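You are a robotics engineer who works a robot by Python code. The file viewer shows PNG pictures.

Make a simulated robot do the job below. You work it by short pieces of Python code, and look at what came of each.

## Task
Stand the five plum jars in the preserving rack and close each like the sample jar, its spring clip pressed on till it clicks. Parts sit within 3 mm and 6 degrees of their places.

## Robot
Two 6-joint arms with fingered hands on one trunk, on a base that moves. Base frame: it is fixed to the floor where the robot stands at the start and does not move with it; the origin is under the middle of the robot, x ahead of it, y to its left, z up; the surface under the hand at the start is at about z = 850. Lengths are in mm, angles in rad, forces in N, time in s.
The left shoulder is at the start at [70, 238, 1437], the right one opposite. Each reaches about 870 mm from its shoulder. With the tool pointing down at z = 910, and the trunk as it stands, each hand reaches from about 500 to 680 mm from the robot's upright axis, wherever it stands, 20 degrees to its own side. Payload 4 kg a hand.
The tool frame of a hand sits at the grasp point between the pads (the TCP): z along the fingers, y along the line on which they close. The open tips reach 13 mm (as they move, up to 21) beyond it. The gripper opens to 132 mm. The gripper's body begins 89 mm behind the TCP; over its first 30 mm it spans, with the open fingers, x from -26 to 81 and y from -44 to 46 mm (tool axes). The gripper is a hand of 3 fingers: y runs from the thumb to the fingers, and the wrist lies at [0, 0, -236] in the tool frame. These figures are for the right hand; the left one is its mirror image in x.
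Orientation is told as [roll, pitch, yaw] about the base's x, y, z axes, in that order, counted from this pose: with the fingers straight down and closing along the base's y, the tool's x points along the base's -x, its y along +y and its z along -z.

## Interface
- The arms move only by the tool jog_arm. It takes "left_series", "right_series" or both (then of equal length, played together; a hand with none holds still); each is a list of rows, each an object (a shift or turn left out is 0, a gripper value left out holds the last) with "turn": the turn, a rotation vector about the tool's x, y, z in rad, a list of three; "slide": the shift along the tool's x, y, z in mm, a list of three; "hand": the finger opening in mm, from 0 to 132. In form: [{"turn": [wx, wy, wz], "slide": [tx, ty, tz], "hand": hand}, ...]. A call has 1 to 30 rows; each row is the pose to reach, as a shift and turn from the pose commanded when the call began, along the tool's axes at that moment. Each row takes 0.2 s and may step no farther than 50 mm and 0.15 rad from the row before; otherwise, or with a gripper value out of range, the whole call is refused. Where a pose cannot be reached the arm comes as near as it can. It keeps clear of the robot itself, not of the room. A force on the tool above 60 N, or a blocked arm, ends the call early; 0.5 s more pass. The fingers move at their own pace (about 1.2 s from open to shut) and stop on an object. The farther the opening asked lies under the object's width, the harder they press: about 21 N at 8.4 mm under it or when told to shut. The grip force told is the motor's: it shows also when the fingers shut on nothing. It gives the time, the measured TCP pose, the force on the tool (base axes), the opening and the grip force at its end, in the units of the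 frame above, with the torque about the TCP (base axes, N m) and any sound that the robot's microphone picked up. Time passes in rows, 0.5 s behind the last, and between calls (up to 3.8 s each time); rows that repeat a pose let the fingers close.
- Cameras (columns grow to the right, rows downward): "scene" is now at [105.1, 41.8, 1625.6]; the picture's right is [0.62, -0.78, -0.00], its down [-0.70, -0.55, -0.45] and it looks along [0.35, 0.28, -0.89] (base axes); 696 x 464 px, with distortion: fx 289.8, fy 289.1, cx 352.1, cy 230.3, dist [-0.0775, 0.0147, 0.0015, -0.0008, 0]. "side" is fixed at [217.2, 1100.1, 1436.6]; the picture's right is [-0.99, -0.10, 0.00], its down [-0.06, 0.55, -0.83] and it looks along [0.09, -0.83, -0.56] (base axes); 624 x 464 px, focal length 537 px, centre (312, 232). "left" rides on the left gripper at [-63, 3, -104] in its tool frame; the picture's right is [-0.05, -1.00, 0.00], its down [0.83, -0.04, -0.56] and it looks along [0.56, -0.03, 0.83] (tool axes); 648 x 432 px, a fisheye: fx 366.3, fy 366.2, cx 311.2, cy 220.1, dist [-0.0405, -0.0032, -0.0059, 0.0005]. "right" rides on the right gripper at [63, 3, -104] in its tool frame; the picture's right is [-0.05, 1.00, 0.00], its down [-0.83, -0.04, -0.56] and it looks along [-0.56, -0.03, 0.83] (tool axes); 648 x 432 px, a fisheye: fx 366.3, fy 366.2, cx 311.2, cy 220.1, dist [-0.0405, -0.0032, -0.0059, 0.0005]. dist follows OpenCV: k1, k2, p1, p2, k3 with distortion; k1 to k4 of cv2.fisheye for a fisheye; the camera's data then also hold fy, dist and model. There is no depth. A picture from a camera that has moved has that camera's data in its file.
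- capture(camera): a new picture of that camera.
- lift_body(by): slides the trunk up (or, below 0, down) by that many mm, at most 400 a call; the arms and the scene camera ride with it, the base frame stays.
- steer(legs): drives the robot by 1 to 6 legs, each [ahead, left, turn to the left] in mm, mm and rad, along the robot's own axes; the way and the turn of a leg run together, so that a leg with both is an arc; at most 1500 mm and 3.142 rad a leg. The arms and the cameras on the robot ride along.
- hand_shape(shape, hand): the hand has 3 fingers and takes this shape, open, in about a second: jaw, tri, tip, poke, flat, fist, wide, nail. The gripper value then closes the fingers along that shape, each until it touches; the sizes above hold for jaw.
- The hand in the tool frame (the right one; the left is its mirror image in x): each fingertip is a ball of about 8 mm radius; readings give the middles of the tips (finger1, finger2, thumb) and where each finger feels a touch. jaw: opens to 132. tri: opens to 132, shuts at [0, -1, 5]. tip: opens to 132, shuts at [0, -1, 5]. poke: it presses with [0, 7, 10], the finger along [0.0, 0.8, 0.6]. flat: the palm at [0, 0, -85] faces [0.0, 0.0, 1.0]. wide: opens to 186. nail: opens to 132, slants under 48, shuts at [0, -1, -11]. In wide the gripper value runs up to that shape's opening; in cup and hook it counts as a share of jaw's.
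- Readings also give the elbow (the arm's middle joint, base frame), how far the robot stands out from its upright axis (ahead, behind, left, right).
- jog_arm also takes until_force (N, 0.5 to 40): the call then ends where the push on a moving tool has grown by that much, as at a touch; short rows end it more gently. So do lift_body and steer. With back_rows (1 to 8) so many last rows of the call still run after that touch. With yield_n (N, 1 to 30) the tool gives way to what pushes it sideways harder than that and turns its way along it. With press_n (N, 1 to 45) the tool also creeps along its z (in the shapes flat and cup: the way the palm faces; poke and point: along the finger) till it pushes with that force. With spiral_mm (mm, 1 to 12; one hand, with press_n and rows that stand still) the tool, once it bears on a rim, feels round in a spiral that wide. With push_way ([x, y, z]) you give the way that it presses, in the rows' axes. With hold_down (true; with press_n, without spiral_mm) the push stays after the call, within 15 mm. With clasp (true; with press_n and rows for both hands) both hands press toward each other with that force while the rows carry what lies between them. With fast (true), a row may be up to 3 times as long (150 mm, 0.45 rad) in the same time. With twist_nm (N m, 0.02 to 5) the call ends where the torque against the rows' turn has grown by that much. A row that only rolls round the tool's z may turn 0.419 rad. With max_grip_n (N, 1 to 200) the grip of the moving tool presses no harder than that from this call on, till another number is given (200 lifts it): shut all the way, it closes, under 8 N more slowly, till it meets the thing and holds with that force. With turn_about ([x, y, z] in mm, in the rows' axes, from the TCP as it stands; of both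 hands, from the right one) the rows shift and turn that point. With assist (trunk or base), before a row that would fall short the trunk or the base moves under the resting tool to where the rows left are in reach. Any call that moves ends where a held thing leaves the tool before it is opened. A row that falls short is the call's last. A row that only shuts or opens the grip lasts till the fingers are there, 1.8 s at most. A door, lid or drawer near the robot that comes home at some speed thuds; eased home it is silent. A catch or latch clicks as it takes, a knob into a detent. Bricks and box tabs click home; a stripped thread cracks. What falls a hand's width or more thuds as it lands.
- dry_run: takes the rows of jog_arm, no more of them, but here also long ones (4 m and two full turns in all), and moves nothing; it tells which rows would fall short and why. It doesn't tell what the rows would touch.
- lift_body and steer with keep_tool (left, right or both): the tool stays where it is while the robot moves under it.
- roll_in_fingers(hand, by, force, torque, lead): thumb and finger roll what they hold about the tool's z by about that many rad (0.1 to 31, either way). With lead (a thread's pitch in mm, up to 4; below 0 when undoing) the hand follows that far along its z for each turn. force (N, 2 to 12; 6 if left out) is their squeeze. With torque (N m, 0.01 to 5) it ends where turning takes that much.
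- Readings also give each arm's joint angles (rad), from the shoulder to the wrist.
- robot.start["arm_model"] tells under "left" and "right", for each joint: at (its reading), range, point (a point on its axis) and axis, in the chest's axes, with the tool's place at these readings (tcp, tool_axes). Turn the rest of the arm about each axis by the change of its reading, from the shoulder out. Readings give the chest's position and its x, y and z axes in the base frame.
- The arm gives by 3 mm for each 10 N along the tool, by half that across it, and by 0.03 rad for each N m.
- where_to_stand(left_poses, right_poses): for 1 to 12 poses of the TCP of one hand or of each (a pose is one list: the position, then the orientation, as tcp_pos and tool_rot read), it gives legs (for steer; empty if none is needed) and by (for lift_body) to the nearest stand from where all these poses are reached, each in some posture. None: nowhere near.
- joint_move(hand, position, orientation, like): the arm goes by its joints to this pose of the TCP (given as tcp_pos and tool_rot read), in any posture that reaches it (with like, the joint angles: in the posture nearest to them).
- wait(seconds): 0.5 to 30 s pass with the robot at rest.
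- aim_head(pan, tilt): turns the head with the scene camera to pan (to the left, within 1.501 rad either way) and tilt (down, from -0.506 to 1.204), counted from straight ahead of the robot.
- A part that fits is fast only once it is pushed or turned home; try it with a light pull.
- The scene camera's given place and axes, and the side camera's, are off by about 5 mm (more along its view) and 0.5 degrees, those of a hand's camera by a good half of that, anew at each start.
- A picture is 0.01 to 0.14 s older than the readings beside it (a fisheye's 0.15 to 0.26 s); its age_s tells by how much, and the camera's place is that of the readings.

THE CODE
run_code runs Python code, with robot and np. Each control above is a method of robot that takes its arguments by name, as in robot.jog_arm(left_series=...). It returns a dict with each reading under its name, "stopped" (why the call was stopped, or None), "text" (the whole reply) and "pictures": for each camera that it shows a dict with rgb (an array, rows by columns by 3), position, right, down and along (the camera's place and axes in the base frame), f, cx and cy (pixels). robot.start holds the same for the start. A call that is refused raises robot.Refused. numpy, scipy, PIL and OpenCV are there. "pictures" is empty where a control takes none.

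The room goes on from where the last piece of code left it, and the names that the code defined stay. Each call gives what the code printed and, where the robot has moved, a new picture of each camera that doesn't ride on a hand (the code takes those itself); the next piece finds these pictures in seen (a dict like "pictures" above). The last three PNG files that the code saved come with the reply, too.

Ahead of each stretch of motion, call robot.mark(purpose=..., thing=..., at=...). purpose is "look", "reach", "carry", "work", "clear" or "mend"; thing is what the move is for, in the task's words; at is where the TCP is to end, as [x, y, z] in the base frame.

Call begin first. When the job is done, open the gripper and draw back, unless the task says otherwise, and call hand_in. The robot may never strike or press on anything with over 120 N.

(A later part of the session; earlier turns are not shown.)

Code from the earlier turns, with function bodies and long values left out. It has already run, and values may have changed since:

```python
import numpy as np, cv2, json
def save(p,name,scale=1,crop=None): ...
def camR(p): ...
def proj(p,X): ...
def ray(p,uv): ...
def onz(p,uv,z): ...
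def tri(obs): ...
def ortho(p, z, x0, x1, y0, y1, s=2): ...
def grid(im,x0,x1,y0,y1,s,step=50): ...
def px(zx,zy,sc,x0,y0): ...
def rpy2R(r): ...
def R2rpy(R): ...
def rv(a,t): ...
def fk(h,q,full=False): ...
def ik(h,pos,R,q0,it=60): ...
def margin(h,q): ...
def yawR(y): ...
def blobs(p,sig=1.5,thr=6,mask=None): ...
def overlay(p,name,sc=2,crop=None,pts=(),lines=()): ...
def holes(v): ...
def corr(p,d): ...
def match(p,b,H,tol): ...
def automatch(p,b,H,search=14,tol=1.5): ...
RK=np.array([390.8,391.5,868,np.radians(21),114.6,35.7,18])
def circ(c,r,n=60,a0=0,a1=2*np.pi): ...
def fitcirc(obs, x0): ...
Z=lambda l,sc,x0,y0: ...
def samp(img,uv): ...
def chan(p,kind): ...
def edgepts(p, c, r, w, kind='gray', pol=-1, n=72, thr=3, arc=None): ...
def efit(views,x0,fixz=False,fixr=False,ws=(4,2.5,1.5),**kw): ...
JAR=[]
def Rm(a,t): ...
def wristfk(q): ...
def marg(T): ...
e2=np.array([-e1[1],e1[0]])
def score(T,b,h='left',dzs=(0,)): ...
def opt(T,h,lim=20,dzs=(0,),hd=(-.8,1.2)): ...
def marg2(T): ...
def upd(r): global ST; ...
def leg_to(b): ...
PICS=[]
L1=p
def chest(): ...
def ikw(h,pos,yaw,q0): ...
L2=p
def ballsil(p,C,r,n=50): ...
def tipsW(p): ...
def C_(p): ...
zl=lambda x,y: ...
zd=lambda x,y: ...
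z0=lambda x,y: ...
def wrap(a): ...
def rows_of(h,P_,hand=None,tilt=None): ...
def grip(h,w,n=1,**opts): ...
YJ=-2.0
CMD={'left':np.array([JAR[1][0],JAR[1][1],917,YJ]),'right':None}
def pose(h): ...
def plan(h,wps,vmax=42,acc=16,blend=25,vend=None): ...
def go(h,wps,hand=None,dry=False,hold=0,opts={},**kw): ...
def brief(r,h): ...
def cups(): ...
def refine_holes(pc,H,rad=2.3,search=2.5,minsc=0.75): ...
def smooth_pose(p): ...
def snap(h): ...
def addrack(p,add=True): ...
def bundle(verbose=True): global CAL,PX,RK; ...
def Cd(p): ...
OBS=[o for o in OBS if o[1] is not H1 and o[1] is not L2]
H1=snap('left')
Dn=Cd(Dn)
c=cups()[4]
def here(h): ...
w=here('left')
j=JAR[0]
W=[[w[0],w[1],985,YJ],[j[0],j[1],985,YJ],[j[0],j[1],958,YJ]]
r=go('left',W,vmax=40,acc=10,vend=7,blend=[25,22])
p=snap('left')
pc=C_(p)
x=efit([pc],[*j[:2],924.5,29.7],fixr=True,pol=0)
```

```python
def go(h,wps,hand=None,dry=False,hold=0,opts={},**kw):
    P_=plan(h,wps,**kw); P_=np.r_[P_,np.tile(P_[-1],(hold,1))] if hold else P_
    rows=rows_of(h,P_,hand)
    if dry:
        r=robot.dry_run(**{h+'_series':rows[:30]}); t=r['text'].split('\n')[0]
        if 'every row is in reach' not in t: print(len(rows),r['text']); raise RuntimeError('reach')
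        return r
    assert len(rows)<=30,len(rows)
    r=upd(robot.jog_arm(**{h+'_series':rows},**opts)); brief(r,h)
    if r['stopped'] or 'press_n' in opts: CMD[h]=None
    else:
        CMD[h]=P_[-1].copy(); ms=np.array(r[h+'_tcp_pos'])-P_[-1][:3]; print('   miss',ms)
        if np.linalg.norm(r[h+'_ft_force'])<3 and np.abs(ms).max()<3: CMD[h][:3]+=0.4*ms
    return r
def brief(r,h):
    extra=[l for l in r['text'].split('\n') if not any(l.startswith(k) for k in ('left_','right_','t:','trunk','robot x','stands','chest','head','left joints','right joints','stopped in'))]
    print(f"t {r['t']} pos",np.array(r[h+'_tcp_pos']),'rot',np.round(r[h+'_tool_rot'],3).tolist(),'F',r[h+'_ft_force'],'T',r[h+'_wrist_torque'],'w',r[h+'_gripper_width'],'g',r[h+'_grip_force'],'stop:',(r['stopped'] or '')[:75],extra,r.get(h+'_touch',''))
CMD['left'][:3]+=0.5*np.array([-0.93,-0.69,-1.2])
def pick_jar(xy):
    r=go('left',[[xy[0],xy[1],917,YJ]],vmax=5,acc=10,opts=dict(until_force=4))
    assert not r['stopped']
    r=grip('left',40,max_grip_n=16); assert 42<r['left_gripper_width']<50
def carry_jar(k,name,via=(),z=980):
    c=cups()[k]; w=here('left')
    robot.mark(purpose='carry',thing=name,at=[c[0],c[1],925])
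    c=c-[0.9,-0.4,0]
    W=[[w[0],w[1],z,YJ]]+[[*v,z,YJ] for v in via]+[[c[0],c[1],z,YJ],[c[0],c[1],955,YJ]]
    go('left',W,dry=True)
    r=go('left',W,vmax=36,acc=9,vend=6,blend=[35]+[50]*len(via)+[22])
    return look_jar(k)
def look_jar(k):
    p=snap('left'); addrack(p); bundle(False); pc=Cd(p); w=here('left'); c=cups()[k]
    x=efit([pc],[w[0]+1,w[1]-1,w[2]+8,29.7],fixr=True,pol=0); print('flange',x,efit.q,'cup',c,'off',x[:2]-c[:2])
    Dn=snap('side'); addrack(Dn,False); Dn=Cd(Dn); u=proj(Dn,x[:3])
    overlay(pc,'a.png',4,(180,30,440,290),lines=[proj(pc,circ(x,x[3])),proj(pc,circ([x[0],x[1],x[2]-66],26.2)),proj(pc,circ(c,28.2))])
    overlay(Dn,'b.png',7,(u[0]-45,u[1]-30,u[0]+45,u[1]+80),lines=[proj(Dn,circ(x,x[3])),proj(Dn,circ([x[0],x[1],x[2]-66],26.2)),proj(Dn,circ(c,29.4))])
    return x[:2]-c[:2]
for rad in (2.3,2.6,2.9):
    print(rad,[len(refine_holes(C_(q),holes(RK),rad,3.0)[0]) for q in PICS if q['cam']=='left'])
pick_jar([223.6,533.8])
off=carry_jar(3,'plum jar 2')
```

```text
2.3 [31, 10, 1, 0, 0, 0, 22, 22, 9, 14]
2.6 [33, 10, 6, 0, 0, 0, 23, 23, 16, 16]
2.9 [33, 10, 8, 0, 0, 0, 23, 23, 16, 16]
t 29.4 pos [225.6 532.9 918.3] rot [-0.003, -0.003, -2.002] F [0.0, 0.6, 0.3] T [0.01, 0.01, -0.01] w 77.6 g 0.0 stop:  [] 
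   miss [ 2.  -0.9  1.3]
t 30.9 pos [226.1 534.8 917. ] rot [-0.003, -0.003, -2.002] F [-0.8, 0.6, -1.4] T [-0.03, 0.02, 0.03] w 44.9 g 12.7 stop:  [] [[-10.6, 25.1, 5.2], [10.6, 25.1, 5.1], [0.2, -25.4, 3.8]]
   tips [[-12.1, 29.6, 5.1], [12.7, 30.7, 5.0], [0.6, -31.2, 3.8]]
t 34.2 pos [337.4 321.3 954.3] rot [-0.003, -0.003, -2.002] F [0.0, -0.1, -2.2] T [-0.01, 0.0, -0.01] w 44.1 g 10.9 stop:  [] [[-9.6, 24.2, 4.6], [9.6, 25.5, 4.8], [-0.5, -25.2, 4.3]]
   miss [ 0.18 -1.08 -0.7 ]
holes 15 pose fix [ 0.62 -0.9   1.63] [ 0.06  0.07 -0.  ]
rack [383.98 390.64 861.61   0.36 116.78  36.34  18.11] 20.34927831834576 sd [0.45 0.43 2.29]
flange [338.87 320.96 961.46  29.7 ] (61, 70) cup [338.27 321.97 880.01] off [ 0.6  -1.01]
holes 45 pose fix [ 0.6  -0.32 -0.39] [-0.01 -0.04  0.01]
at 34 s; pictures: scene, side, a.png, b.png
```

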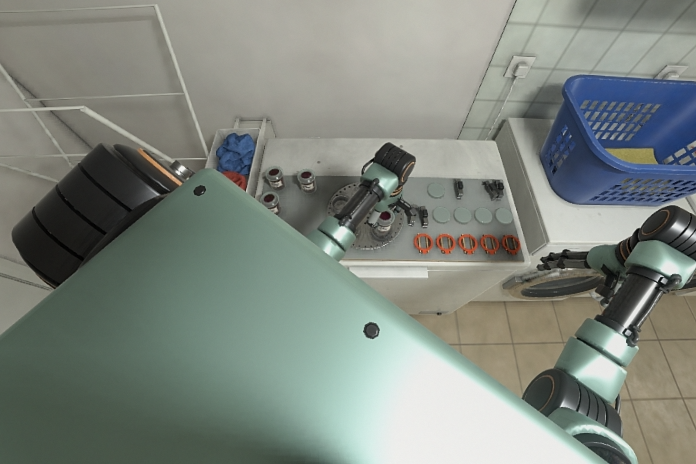

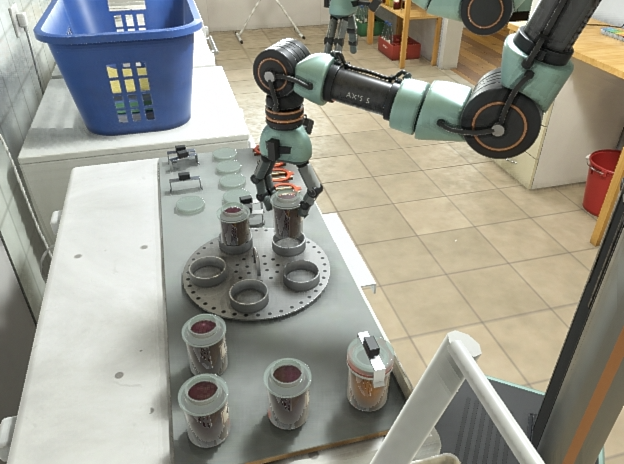

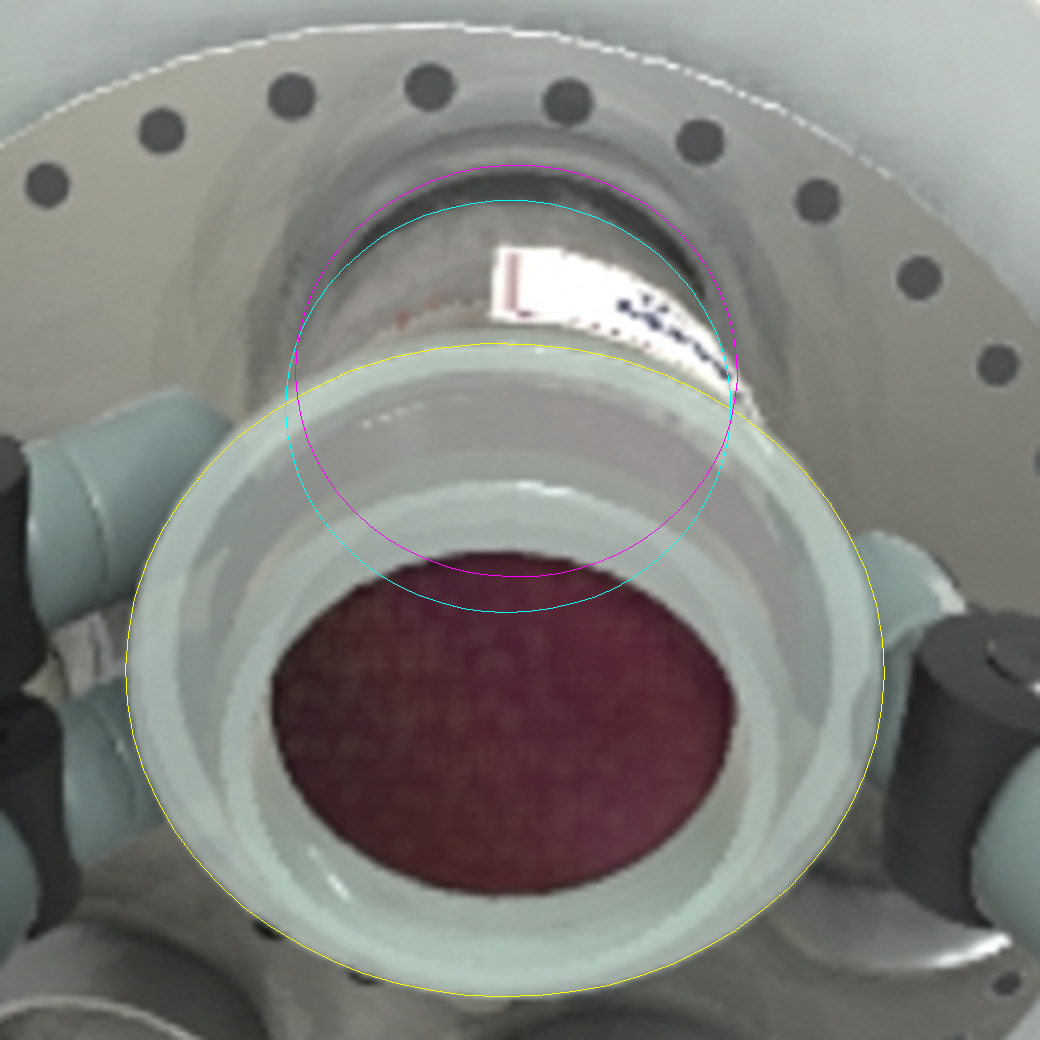

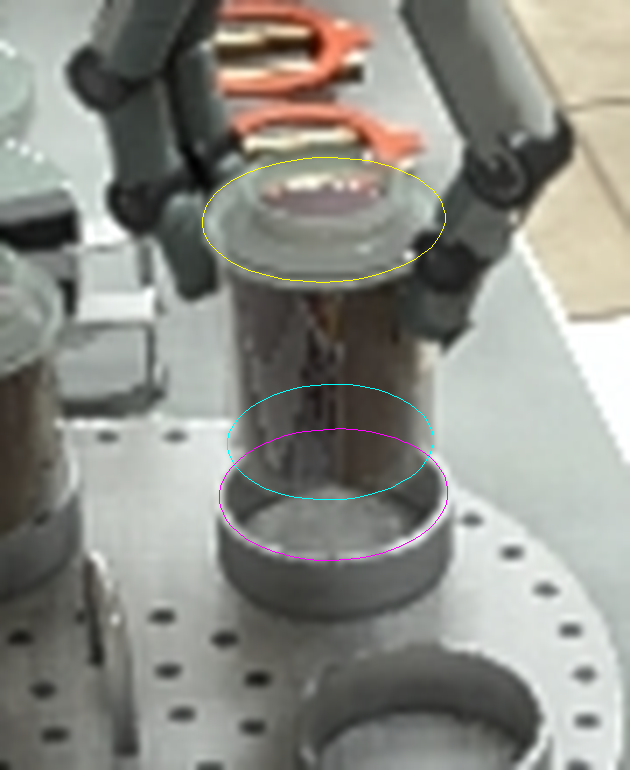

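```python
_rh=refine_holes
def refine_holes(pc,H,rad=2.8,search=3.0,minsc=0.72): return _rh(pc,H,rad,search,minsc)
def set_jar(off,name):
    w=here('left'); w[:2]-=0.6*np.array(off)
    robot.mark(purpose='carry',thing=name,at=[w[0],w[1],925])
    r=go('left',[[w[0],w[1],w[2]-5,YJ],[w[0],w[1],921,YJ]],vmax=5,acc=10,vend=2.5,blend=2,opts=dict(until_force=4))
    assert r['stopped'] and r['left_tcp_pos'][2]<928, 'not seated'
    robot.mark(purpose='clear',thing=name,at=[w[0],w[1],985])
    grip('left',78)
def hover_jar(i,name):
    w=here('left'); j=JAR[i]
    robot.mark(purpose='reach',thing=name,at=[j[0],j[1],917])
    W=[[w[0],w[1],985,YJ],[j[0],j[1],985,YJ],[j[0],j[1],958,YJ]]
    go('left',W,dry=True)
    r=go('left',W,vmax=40,acc=10,vend=7,blend=[25,22])
    p=snap('left'); pc=C_(p); x=efit([pc],[*j[:2],922.5,29.7],fixr=True,pol=0); print('jar',x,efit.q,'was',j)
    overlay(p,'a.png',1.5,lines=[proj(pc,circ(x,x[3]))]); return x
set_jar(off,'plum jar 2')
x=hover_jar(2,'plum jar 3')
```

```text
t 36.5 pos [336.5 322.8 925.3] rot [-0.001, -0.003, -2.002] F [0.2, 0.5, -1.8] T [0.0, -0.01, -0.02] w 44.8 g 11.6 stop: stopped in row 8 (left hand): the force on the tool changed by as much as w [] [[-10.0, 25.4, 4.9], [10.1, 25.2, 5.3], [0.2, -25.0, 3.8]]
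t 38.4 pos [337.1 322.4 923.6] rot [-0.003, -0.003, -2.002] F [0.3, -0.4, 0.1] T [-0.01, 0.01, -0.01] w 77.2 g 0.0 stop:  [] 
   tips [[-11.9, 45.8, 4.9], [12.4, 46.9, 5.4], [0.2, -48.2, 3.5]]
t 42.3 pos [411.7 604.6 958.7] rot [0.001, 0.001, -2.002] F [0.3, -0.5, 0.5] T [0.0, -0.01, 0.0] w 77.3 g 0.1 stop:  [] 
   miss [0.58 0.9  0.7 ]
jar [412.32 603.54 924.72  29.7 ] (55, 71) was [411.12 603.7  927.16  29.33]
at 42 s; pictures: scene, side, a.png
```

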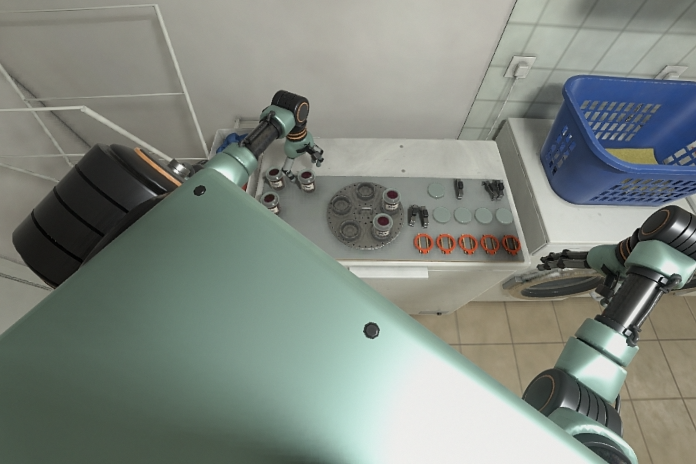

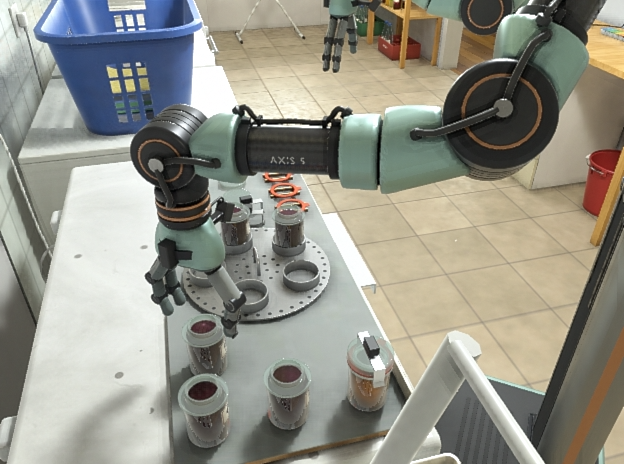

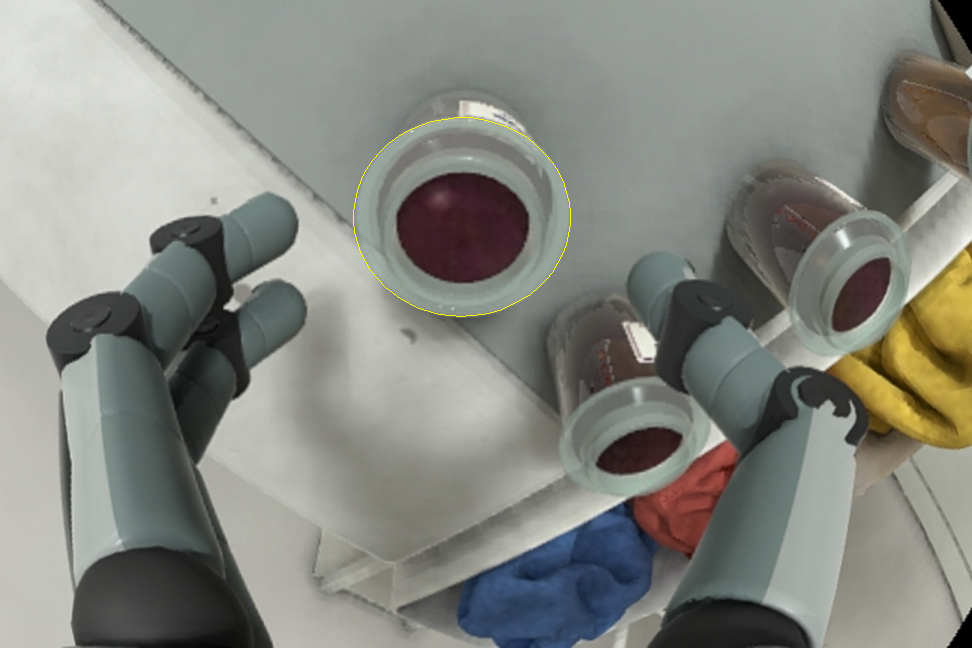

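```python
pick_jar((x[:2]+JAR[2][:2])/2)
off=carry_jar(0,'plum jar 3')
```

```text
t 44.6 pos [410. 605. 916.] rot [0.001, 0.001, -2.002] F [0.6, -0.2, -0.1] T [-0.02, 0.0, 0.05] w 77.3 g 0.0 stop:  [] 
   miss [-1.72  1.38 -1.  ]
t 46.1 pos [410.  605.  915.9] rot [0.001, 0.001, -2.002] F [0.1, -0.3, 0.5] T [-0.02, -0.01, 0.02] w 44.9 g 13.6 stop:  [] [[-10.7, 25.3, 5.2], [10.4, 24.0, 4.9], [-0.4, -25.2, 4.3]]
   tips [[-11.8, 31.0, 5.2], [11.6, 30.6, 5.4], [0.3, -31.3, 4.3]]
t 49.0 pos [460.9 419.7 957.1] rot [0.0, 0.003, -2.002] F [-0.1, -0.5, -2.0] T [0.03, -0.01, -0.04] w 44.4 g 10.8 stop:  [] [[-9.8, 24.9, 5.2], [9.8, 23.7, 5.2], [0.1, -25.4, 4.0]]
   miss [ 0.48 -0.03  2.1 ]
holes 17 pose fix [1.05 0.14 1.88] [ 0.06 -0.04 -0.04]
rack [384.03 390.54 861.77   0.35 116.75  36.32  18.08] 20.335314810836902 sd [0.41 0.39 2.27]
flange [462.09 419.64 964.19  29.7 ] (54, 69) cup [461.35 419.2  880.17] off [0.74 0.44]
holes 42 pose fix [ 0.31 -0.05 -0.33] [ 0.   -0.02  0.01]
at 49 s; pictures: scene, side, a.png, b.png
```

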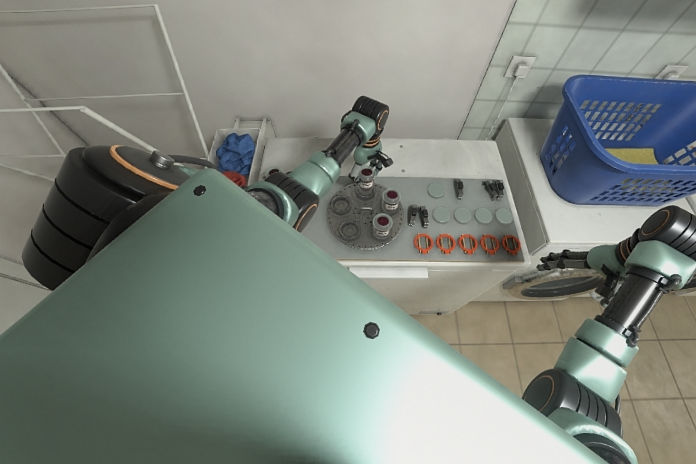

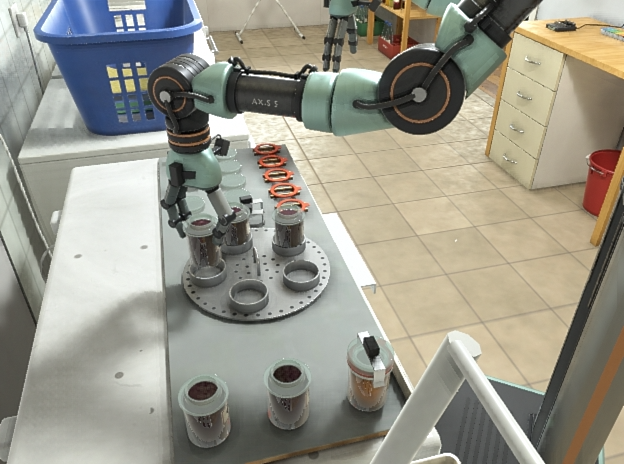

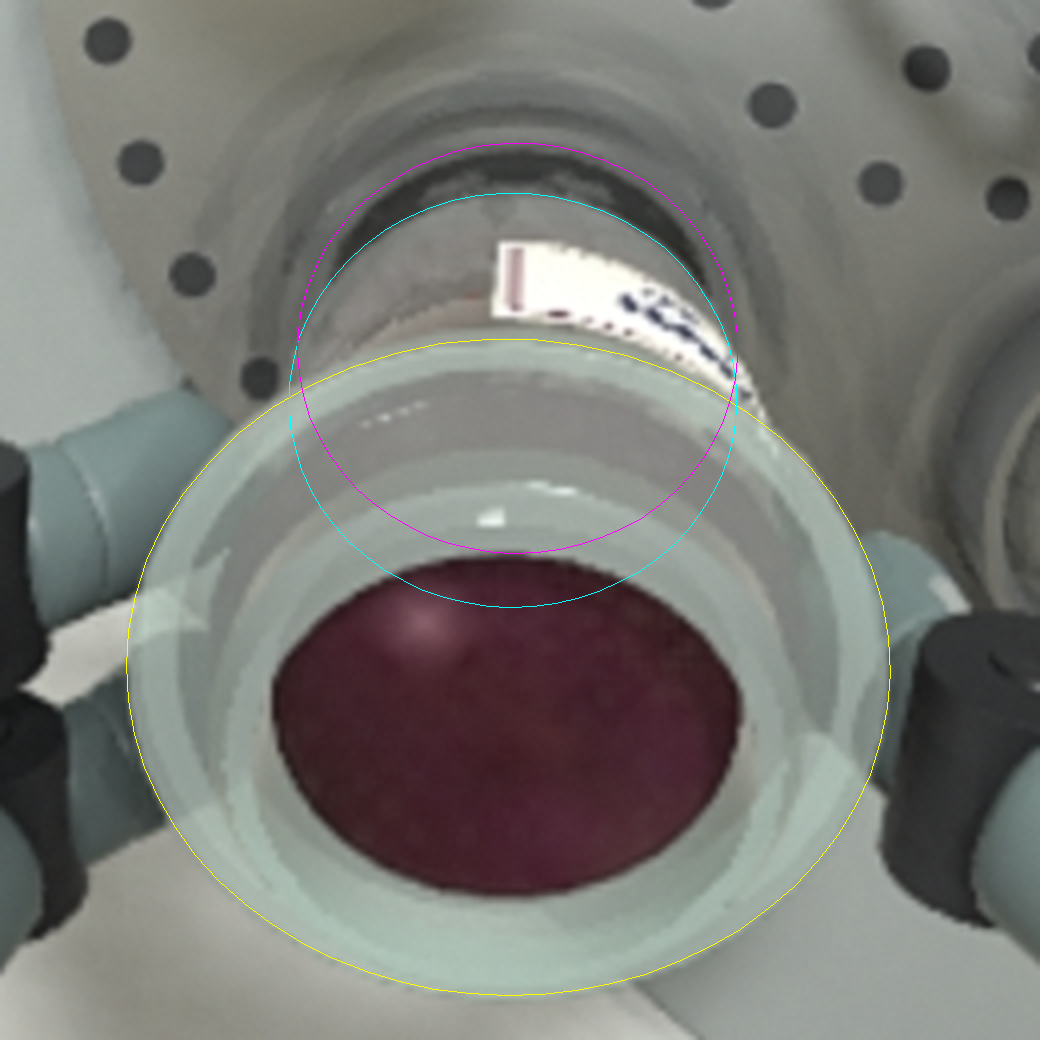

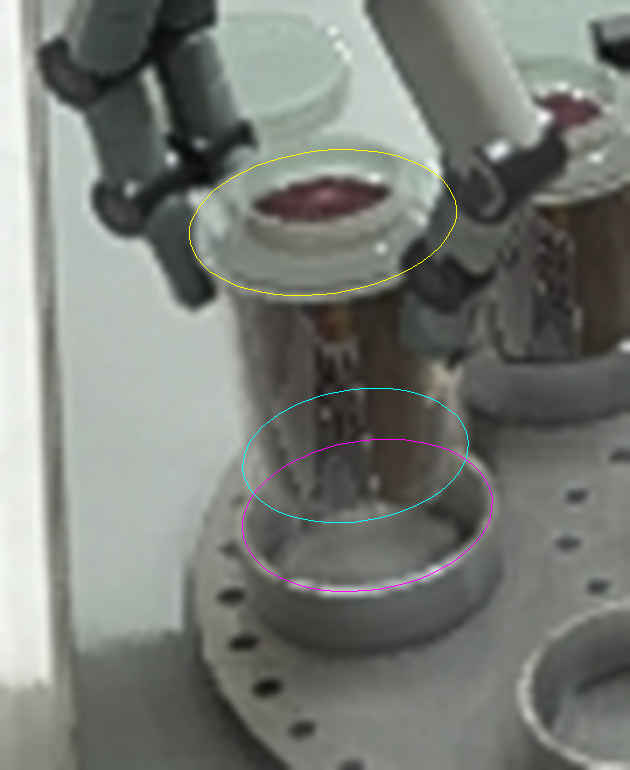

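```python
set_jar(off,'plum jar 3')
x=hover_jar(4,'plum jar 4')
```

```text
t 51.1 pos [461.1 419.6 923.7] rot [0.003, 0.001, -2.002] F [-0.3, -0.2, 2.9] T [0.0, -0.04, -0.02] w 44.4 g 10.7 stop:  [] [[-10.4, 25.3, 4.4], [9.5, 24.1, 5.8], [-0.2, -25.8, 3.3]]
   miss [0.93 0.15 2.7 ]
Traceback (most recent call last):
  File "code34", line 2, in <module>
    set_jar(off,'plum jar 3')
    ~~~~~~~^^^^^^^^^^^^^^^^^^
  File "code32", line 8, in set_jar
    assert r['stopped'] and r['left_tcp_pos'][2]<928, 'not seated'
           ^^^^^^^^^^^^^^^^^^^^^^^^^^^^^^^^^^^^^^^^^
AssertionError: not seated
at 51 s; pictures: scene, side
```

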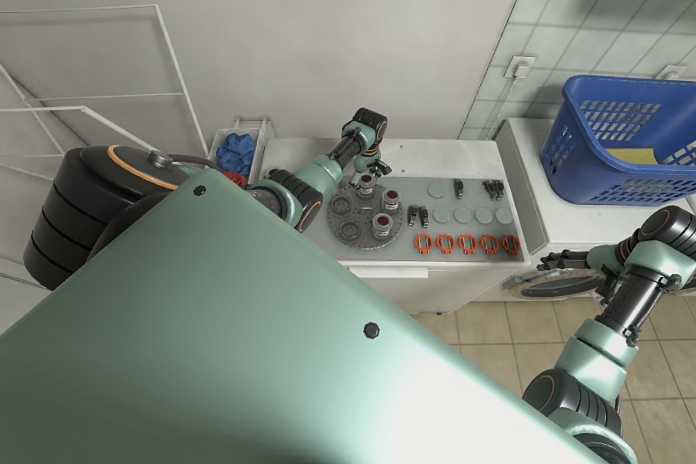

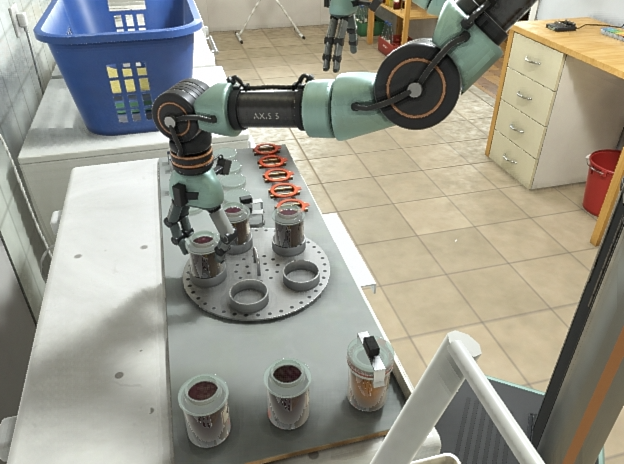

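```python
def set_jar(off,name):
    w=here('left'); w[:2]-=0.6*np.array(off)
    robot.mark(purpose='carry',thing=name,at=[w[0],w[1],925])
    r=go('left',[[w[0],w[1],w[2]-5,YJ],[w[0],w[1],920.5,YJ]],vmax=5,acc=10,vend=2.5,blend=2,opts=dict(until_force=4))
    assert (r['stopped'] or r['left_ft_force'][2]>0) and r['left_tcp_pos'][2]<928, 'not seated'
    robot.mark(purpose='clear',thing=name,at=[w[0],w[1],985])
    grip('left',78)
w=here('left'); robot.mark(purpose='clear',thing='plum jar 3',at=[w[0],w[1],985])
grip('left',78)
x=hover_jar(4,'plum jar 4')
```

```text
t 52.5 pos [462.3 420.2 920.2] rot [0.001, 0.001, -2.002] F [0.4, -0.4, -0.1] T [0.01, 0.02, -0.01] w 77.1 g 0.1 stop:  [] 
   tips [[-12.4, 46.9, 6.1], [12.0, 46.1, 4.9], [0.8, -47.5, 3.8]]
t 55.8 pos [287.9 671.1 955.3] rot [0.001, 0.001, -2.002] F [-0.8, -0.6, -0.7] T [0.0, -0.02, 0.0] w 77.4 g 0.2 stop:  [] 
   miss [-2.25 -0.12 -2.7 ]
jar [290.36 670.79 923.57  29.7 ] (58, 70) was [290.15 671.22 926.61  29.95]
at 56 s; pictures: scene, side, a.png
```

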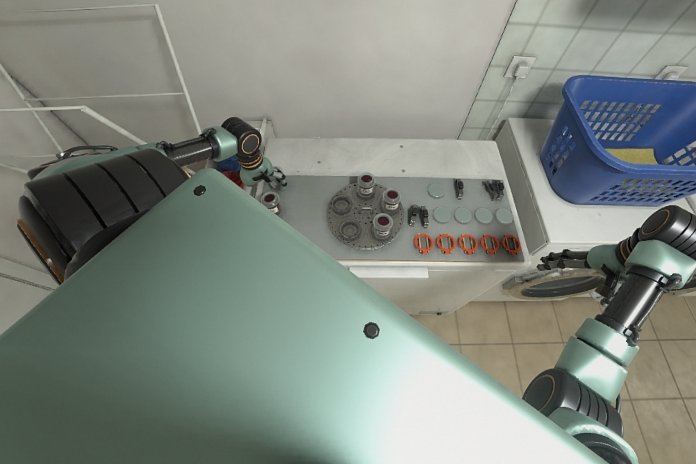

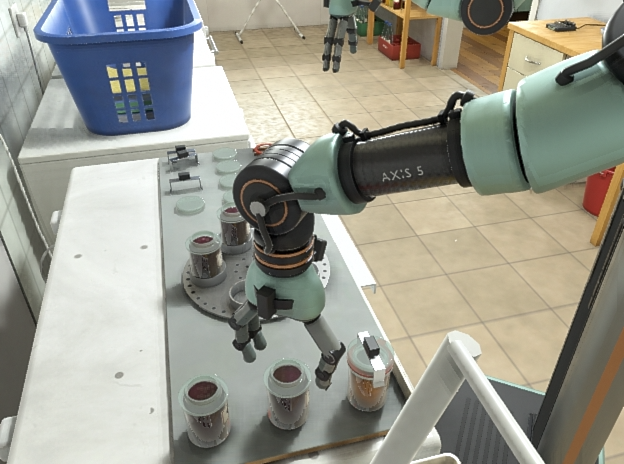

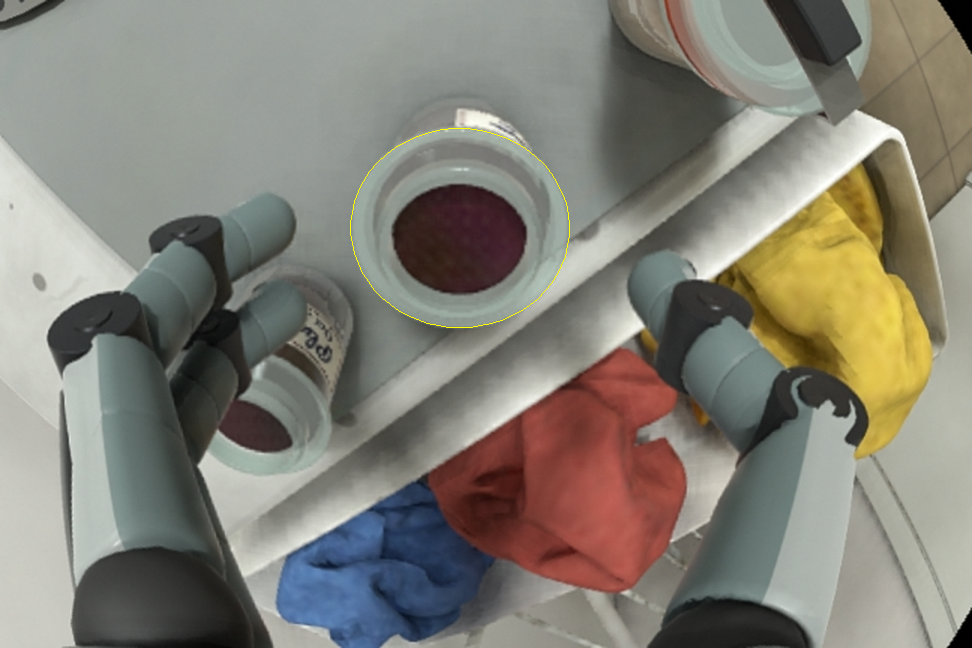

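```python
CMD['left'][:3]+=0.35*np.array([-2.25,-0.12,-2.7])
pick_jar((x[:2]+JAR[4][:2])/2)
off=carry_jar(2,'plum jar 4')
```

```text
t 58.0 pos [292.  672.6 917.9] rot [0.001, 0.001, -2.002] F [0.8, -1.2, 0.2] T [0.0, 0.03, 0.03] w 77.4 g 0.0 stop:  [] 
   miss [1.74 1.6  0.9 ]
t 59.4 pos [291.5 673.  917.7] rot [0.001, 0.001, -2.002] F [-0.3, -0.1, 0.0] T [0.0, -0.04, -0.05] w 46.1 g 15.6 stop:  [] [[-10.4, 26.4, 5.2], [10.5, 24.8, 4.8], [-0.3, -24.3, 2.5]]
   tips [[-11.6, 31.0, 5.1], [12.0, 30.4, 3.7], [0.3, -29.9, 2.7]]
t 62.7 pos [304.5 411.8 954.9] rot [0.001, 0.003, -2.002] F [0.2, 0.0, -1.8] T [0.06, -0.01, 0.03] w 45.0 g 12.0 stop:  [] [[-9.6, 25.7, 4.9], [9.8, 24.7, 4.5], [-0.2, -23.4, 4.4]]
   miss [ 0.77 -1.41 -0.1 ]
holes 17 pose fix [ 1.62 -0.2   1.2 ] [ 0.07 -0.01  0.03]
rack [383.73 390.22 864.42   0.35 116.25  36.15  18.  ] 20.234239334999312 sd [0.37 0.37 2.17]
flange [305.6  411.66 962.43  29.7 ] (61, 69) cup [304.71 412.53 882.82] off [ 0.89 -0.87]
holes 39 pose fix [ 0.48 -0.2  -0.86] [ 0.   -0.02  0.02]
at 63 s; pictures: scene, side, a.png, b.png
```

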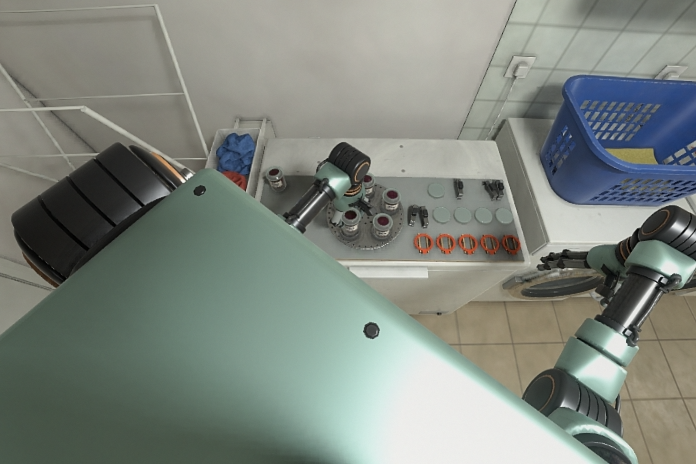

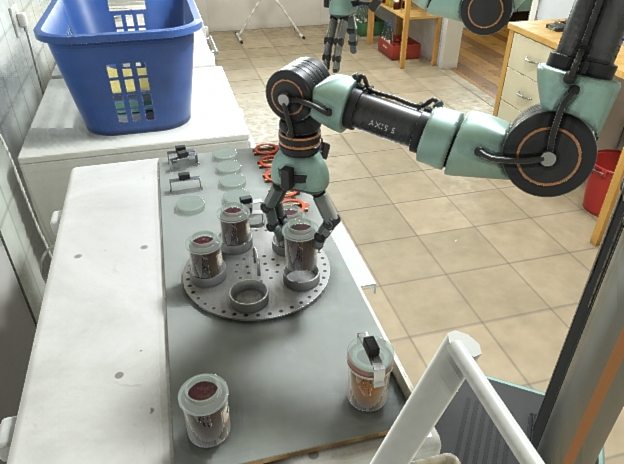

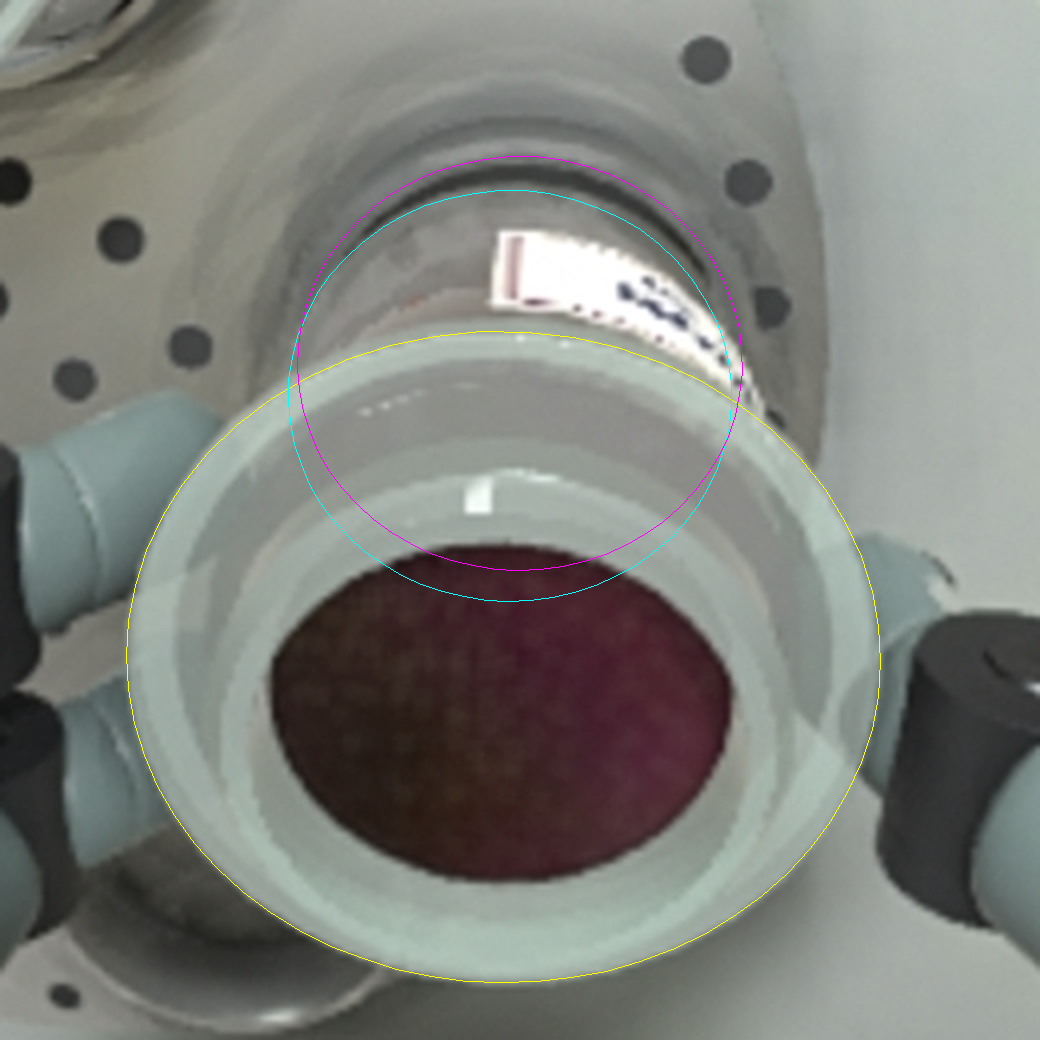

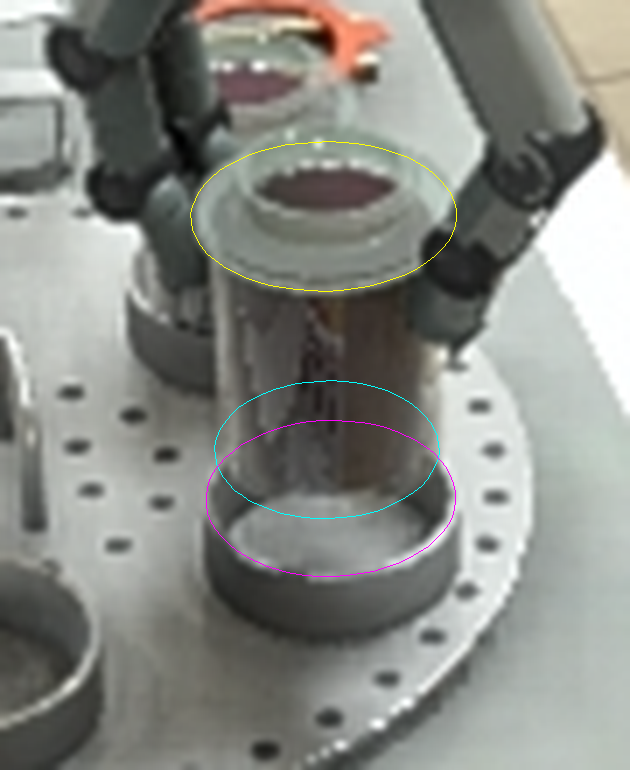

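```python
set_jar(off*1.3,'plum jar 4')
x=hover_jar(3,'plum jar 5')
```

```text
t 65.0 pos [303.6 411.6 925. ] rot [0.001, 0.001, -2.002] F [-0.1, 1.4, -0.8] T [0.01, -0.01, -0.01] w 45.0 g 12.2 stop: stopped in row 9 (left hand): the force on the tool changed by as much as w [] [[-9.9, 24.5, 5.3], [10.5, 23.2, 4.9], [0.6, -25.1, 4.2]]
t 67.0 pos [302.8 412.5 924.2] rot [0.001, 0.001, -2.002] F [-0.4, -1.2, 0.4] T [-0.01, 0.0, 0.02] w 76.8 g 0.0 stop:  [] 
   tips [[-12.4, 46.9, 5.3], [11.9, 45.5, 4.3], [0.5, -48.3, 4.0]]
t 70.8 pos [384.9 706.3 957.6] rot [0.002, 0.0, -1.994] F [0.1, 0.4, 0.5] T [0.01, -0.02, 0.0] w 76.8 g 0.0 stop:  [] 
   miss [ 1.29  0.38 -0.4 ]
jar [384.53 705.4  925.79  29.7 ] (54, 72) was [383.61 705.92 926.55  29.9 ]
at 71 s; pictures: scene, side, a.png
```

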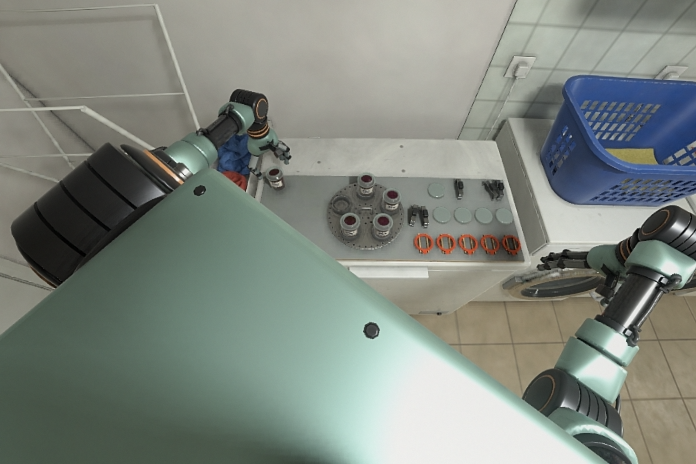

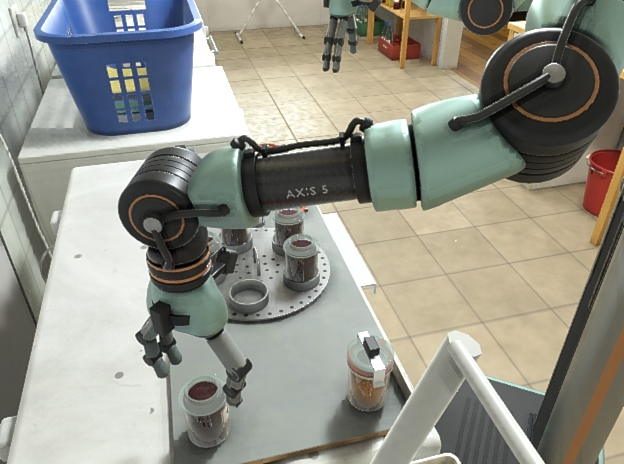

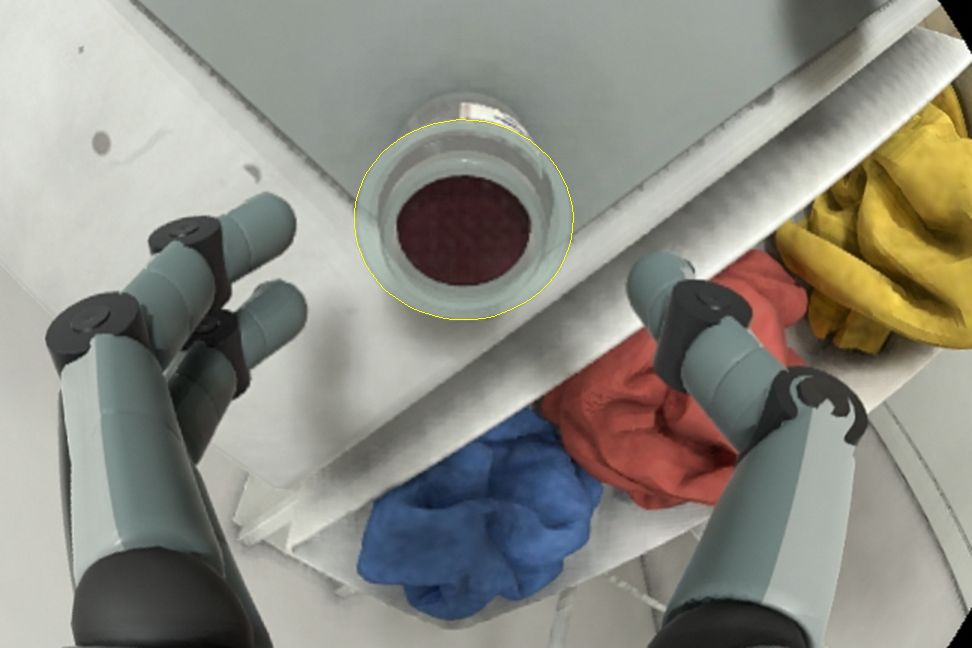

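```python
X,e=tri([(C_(L1),px(510,510,2,0,0)),(C_(L2),px(1146,306,2,0,0))]); print('hamper rim',X,e,X[:2]@e2)
assert X[2]<890
YJ=-2.9
xy=(x[:2]+JAR[3][:2])/2
go('left',[[*xy,917,YJ]],dry=True)
r=go('left',[[*xy,940,YJ],[*xy,917,YJ]],vmax=6,acc=10,blend=8,opts=dict(until_force=4)); assert not r['stopped']
r=grip('left',40,max_grip_n=16); assert 42<r['left_gripper_width']<50
off=carry_jar(1,'plum jar 5')
```

```text
hamper rim [ 95.75 705.55 873.47] [[0.3, 1.4], [-1.9, -0.1]] 627.5993580798945
t 73.5 pos [384.  704.9 916.8] rot [0.004, 0.0, -2.898] F [-0.2, 0.1, -0.2] T [0.02, 0.02, 0.03] w 76.8 g 0.1 stop:  [] 
   miss [-0.07 -0.76 -0.2 ]
t 74.8 pos [383.6 705.4 916.8] rot [0.004, 0.0, -2.898] F [0.7, 0.3, -0.2] T [0.0, -0.01, -0.04] w 44.9 g 13.0 stop:  [] [[-9.9, 25.8, 5.1], [10.4, 24.8, 4.6], [-0.1, -24.9, 4.0]]
   tips [[-12.2, 30.0, 5.8], [12.1, 30.5, 5.4], [0.0, -31.3, 4.1]]
t 78.0 pos [380.  473.3 955.4] rot [0.004, 0.0, -2.896] F [-0.1, 0.3, -1.3] T [0.01, 0.0, -0.05] w 44.4 g 10.1 stop:  [] [[-9.8, 25.0, 4.8], [10.0, 25.3, 4.9], [0.2, -24.6, 3.7]]
   miss [0.37 0.63 0.4 ]
holes 18 pose fix [ 0.75 -0.35 -1.02] [ 0.04 -0.02  0.04]
rack [383.81 389.91 864.23   0.35 116.31  36.15  18.04] 20.161960516909534 sd [0.33 0.32 2.13]
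flange [380.93 472.86 964.66  29.7 ] (52, 66) cup [380.71 472.   882.63] off [0.22 0.86]
holes 30 pose fix [ 1.05 -0.36 -0.55] [-0.01 -0.05  0.01]
at 78 s; pictures: scene, side, a.png, b.png
```

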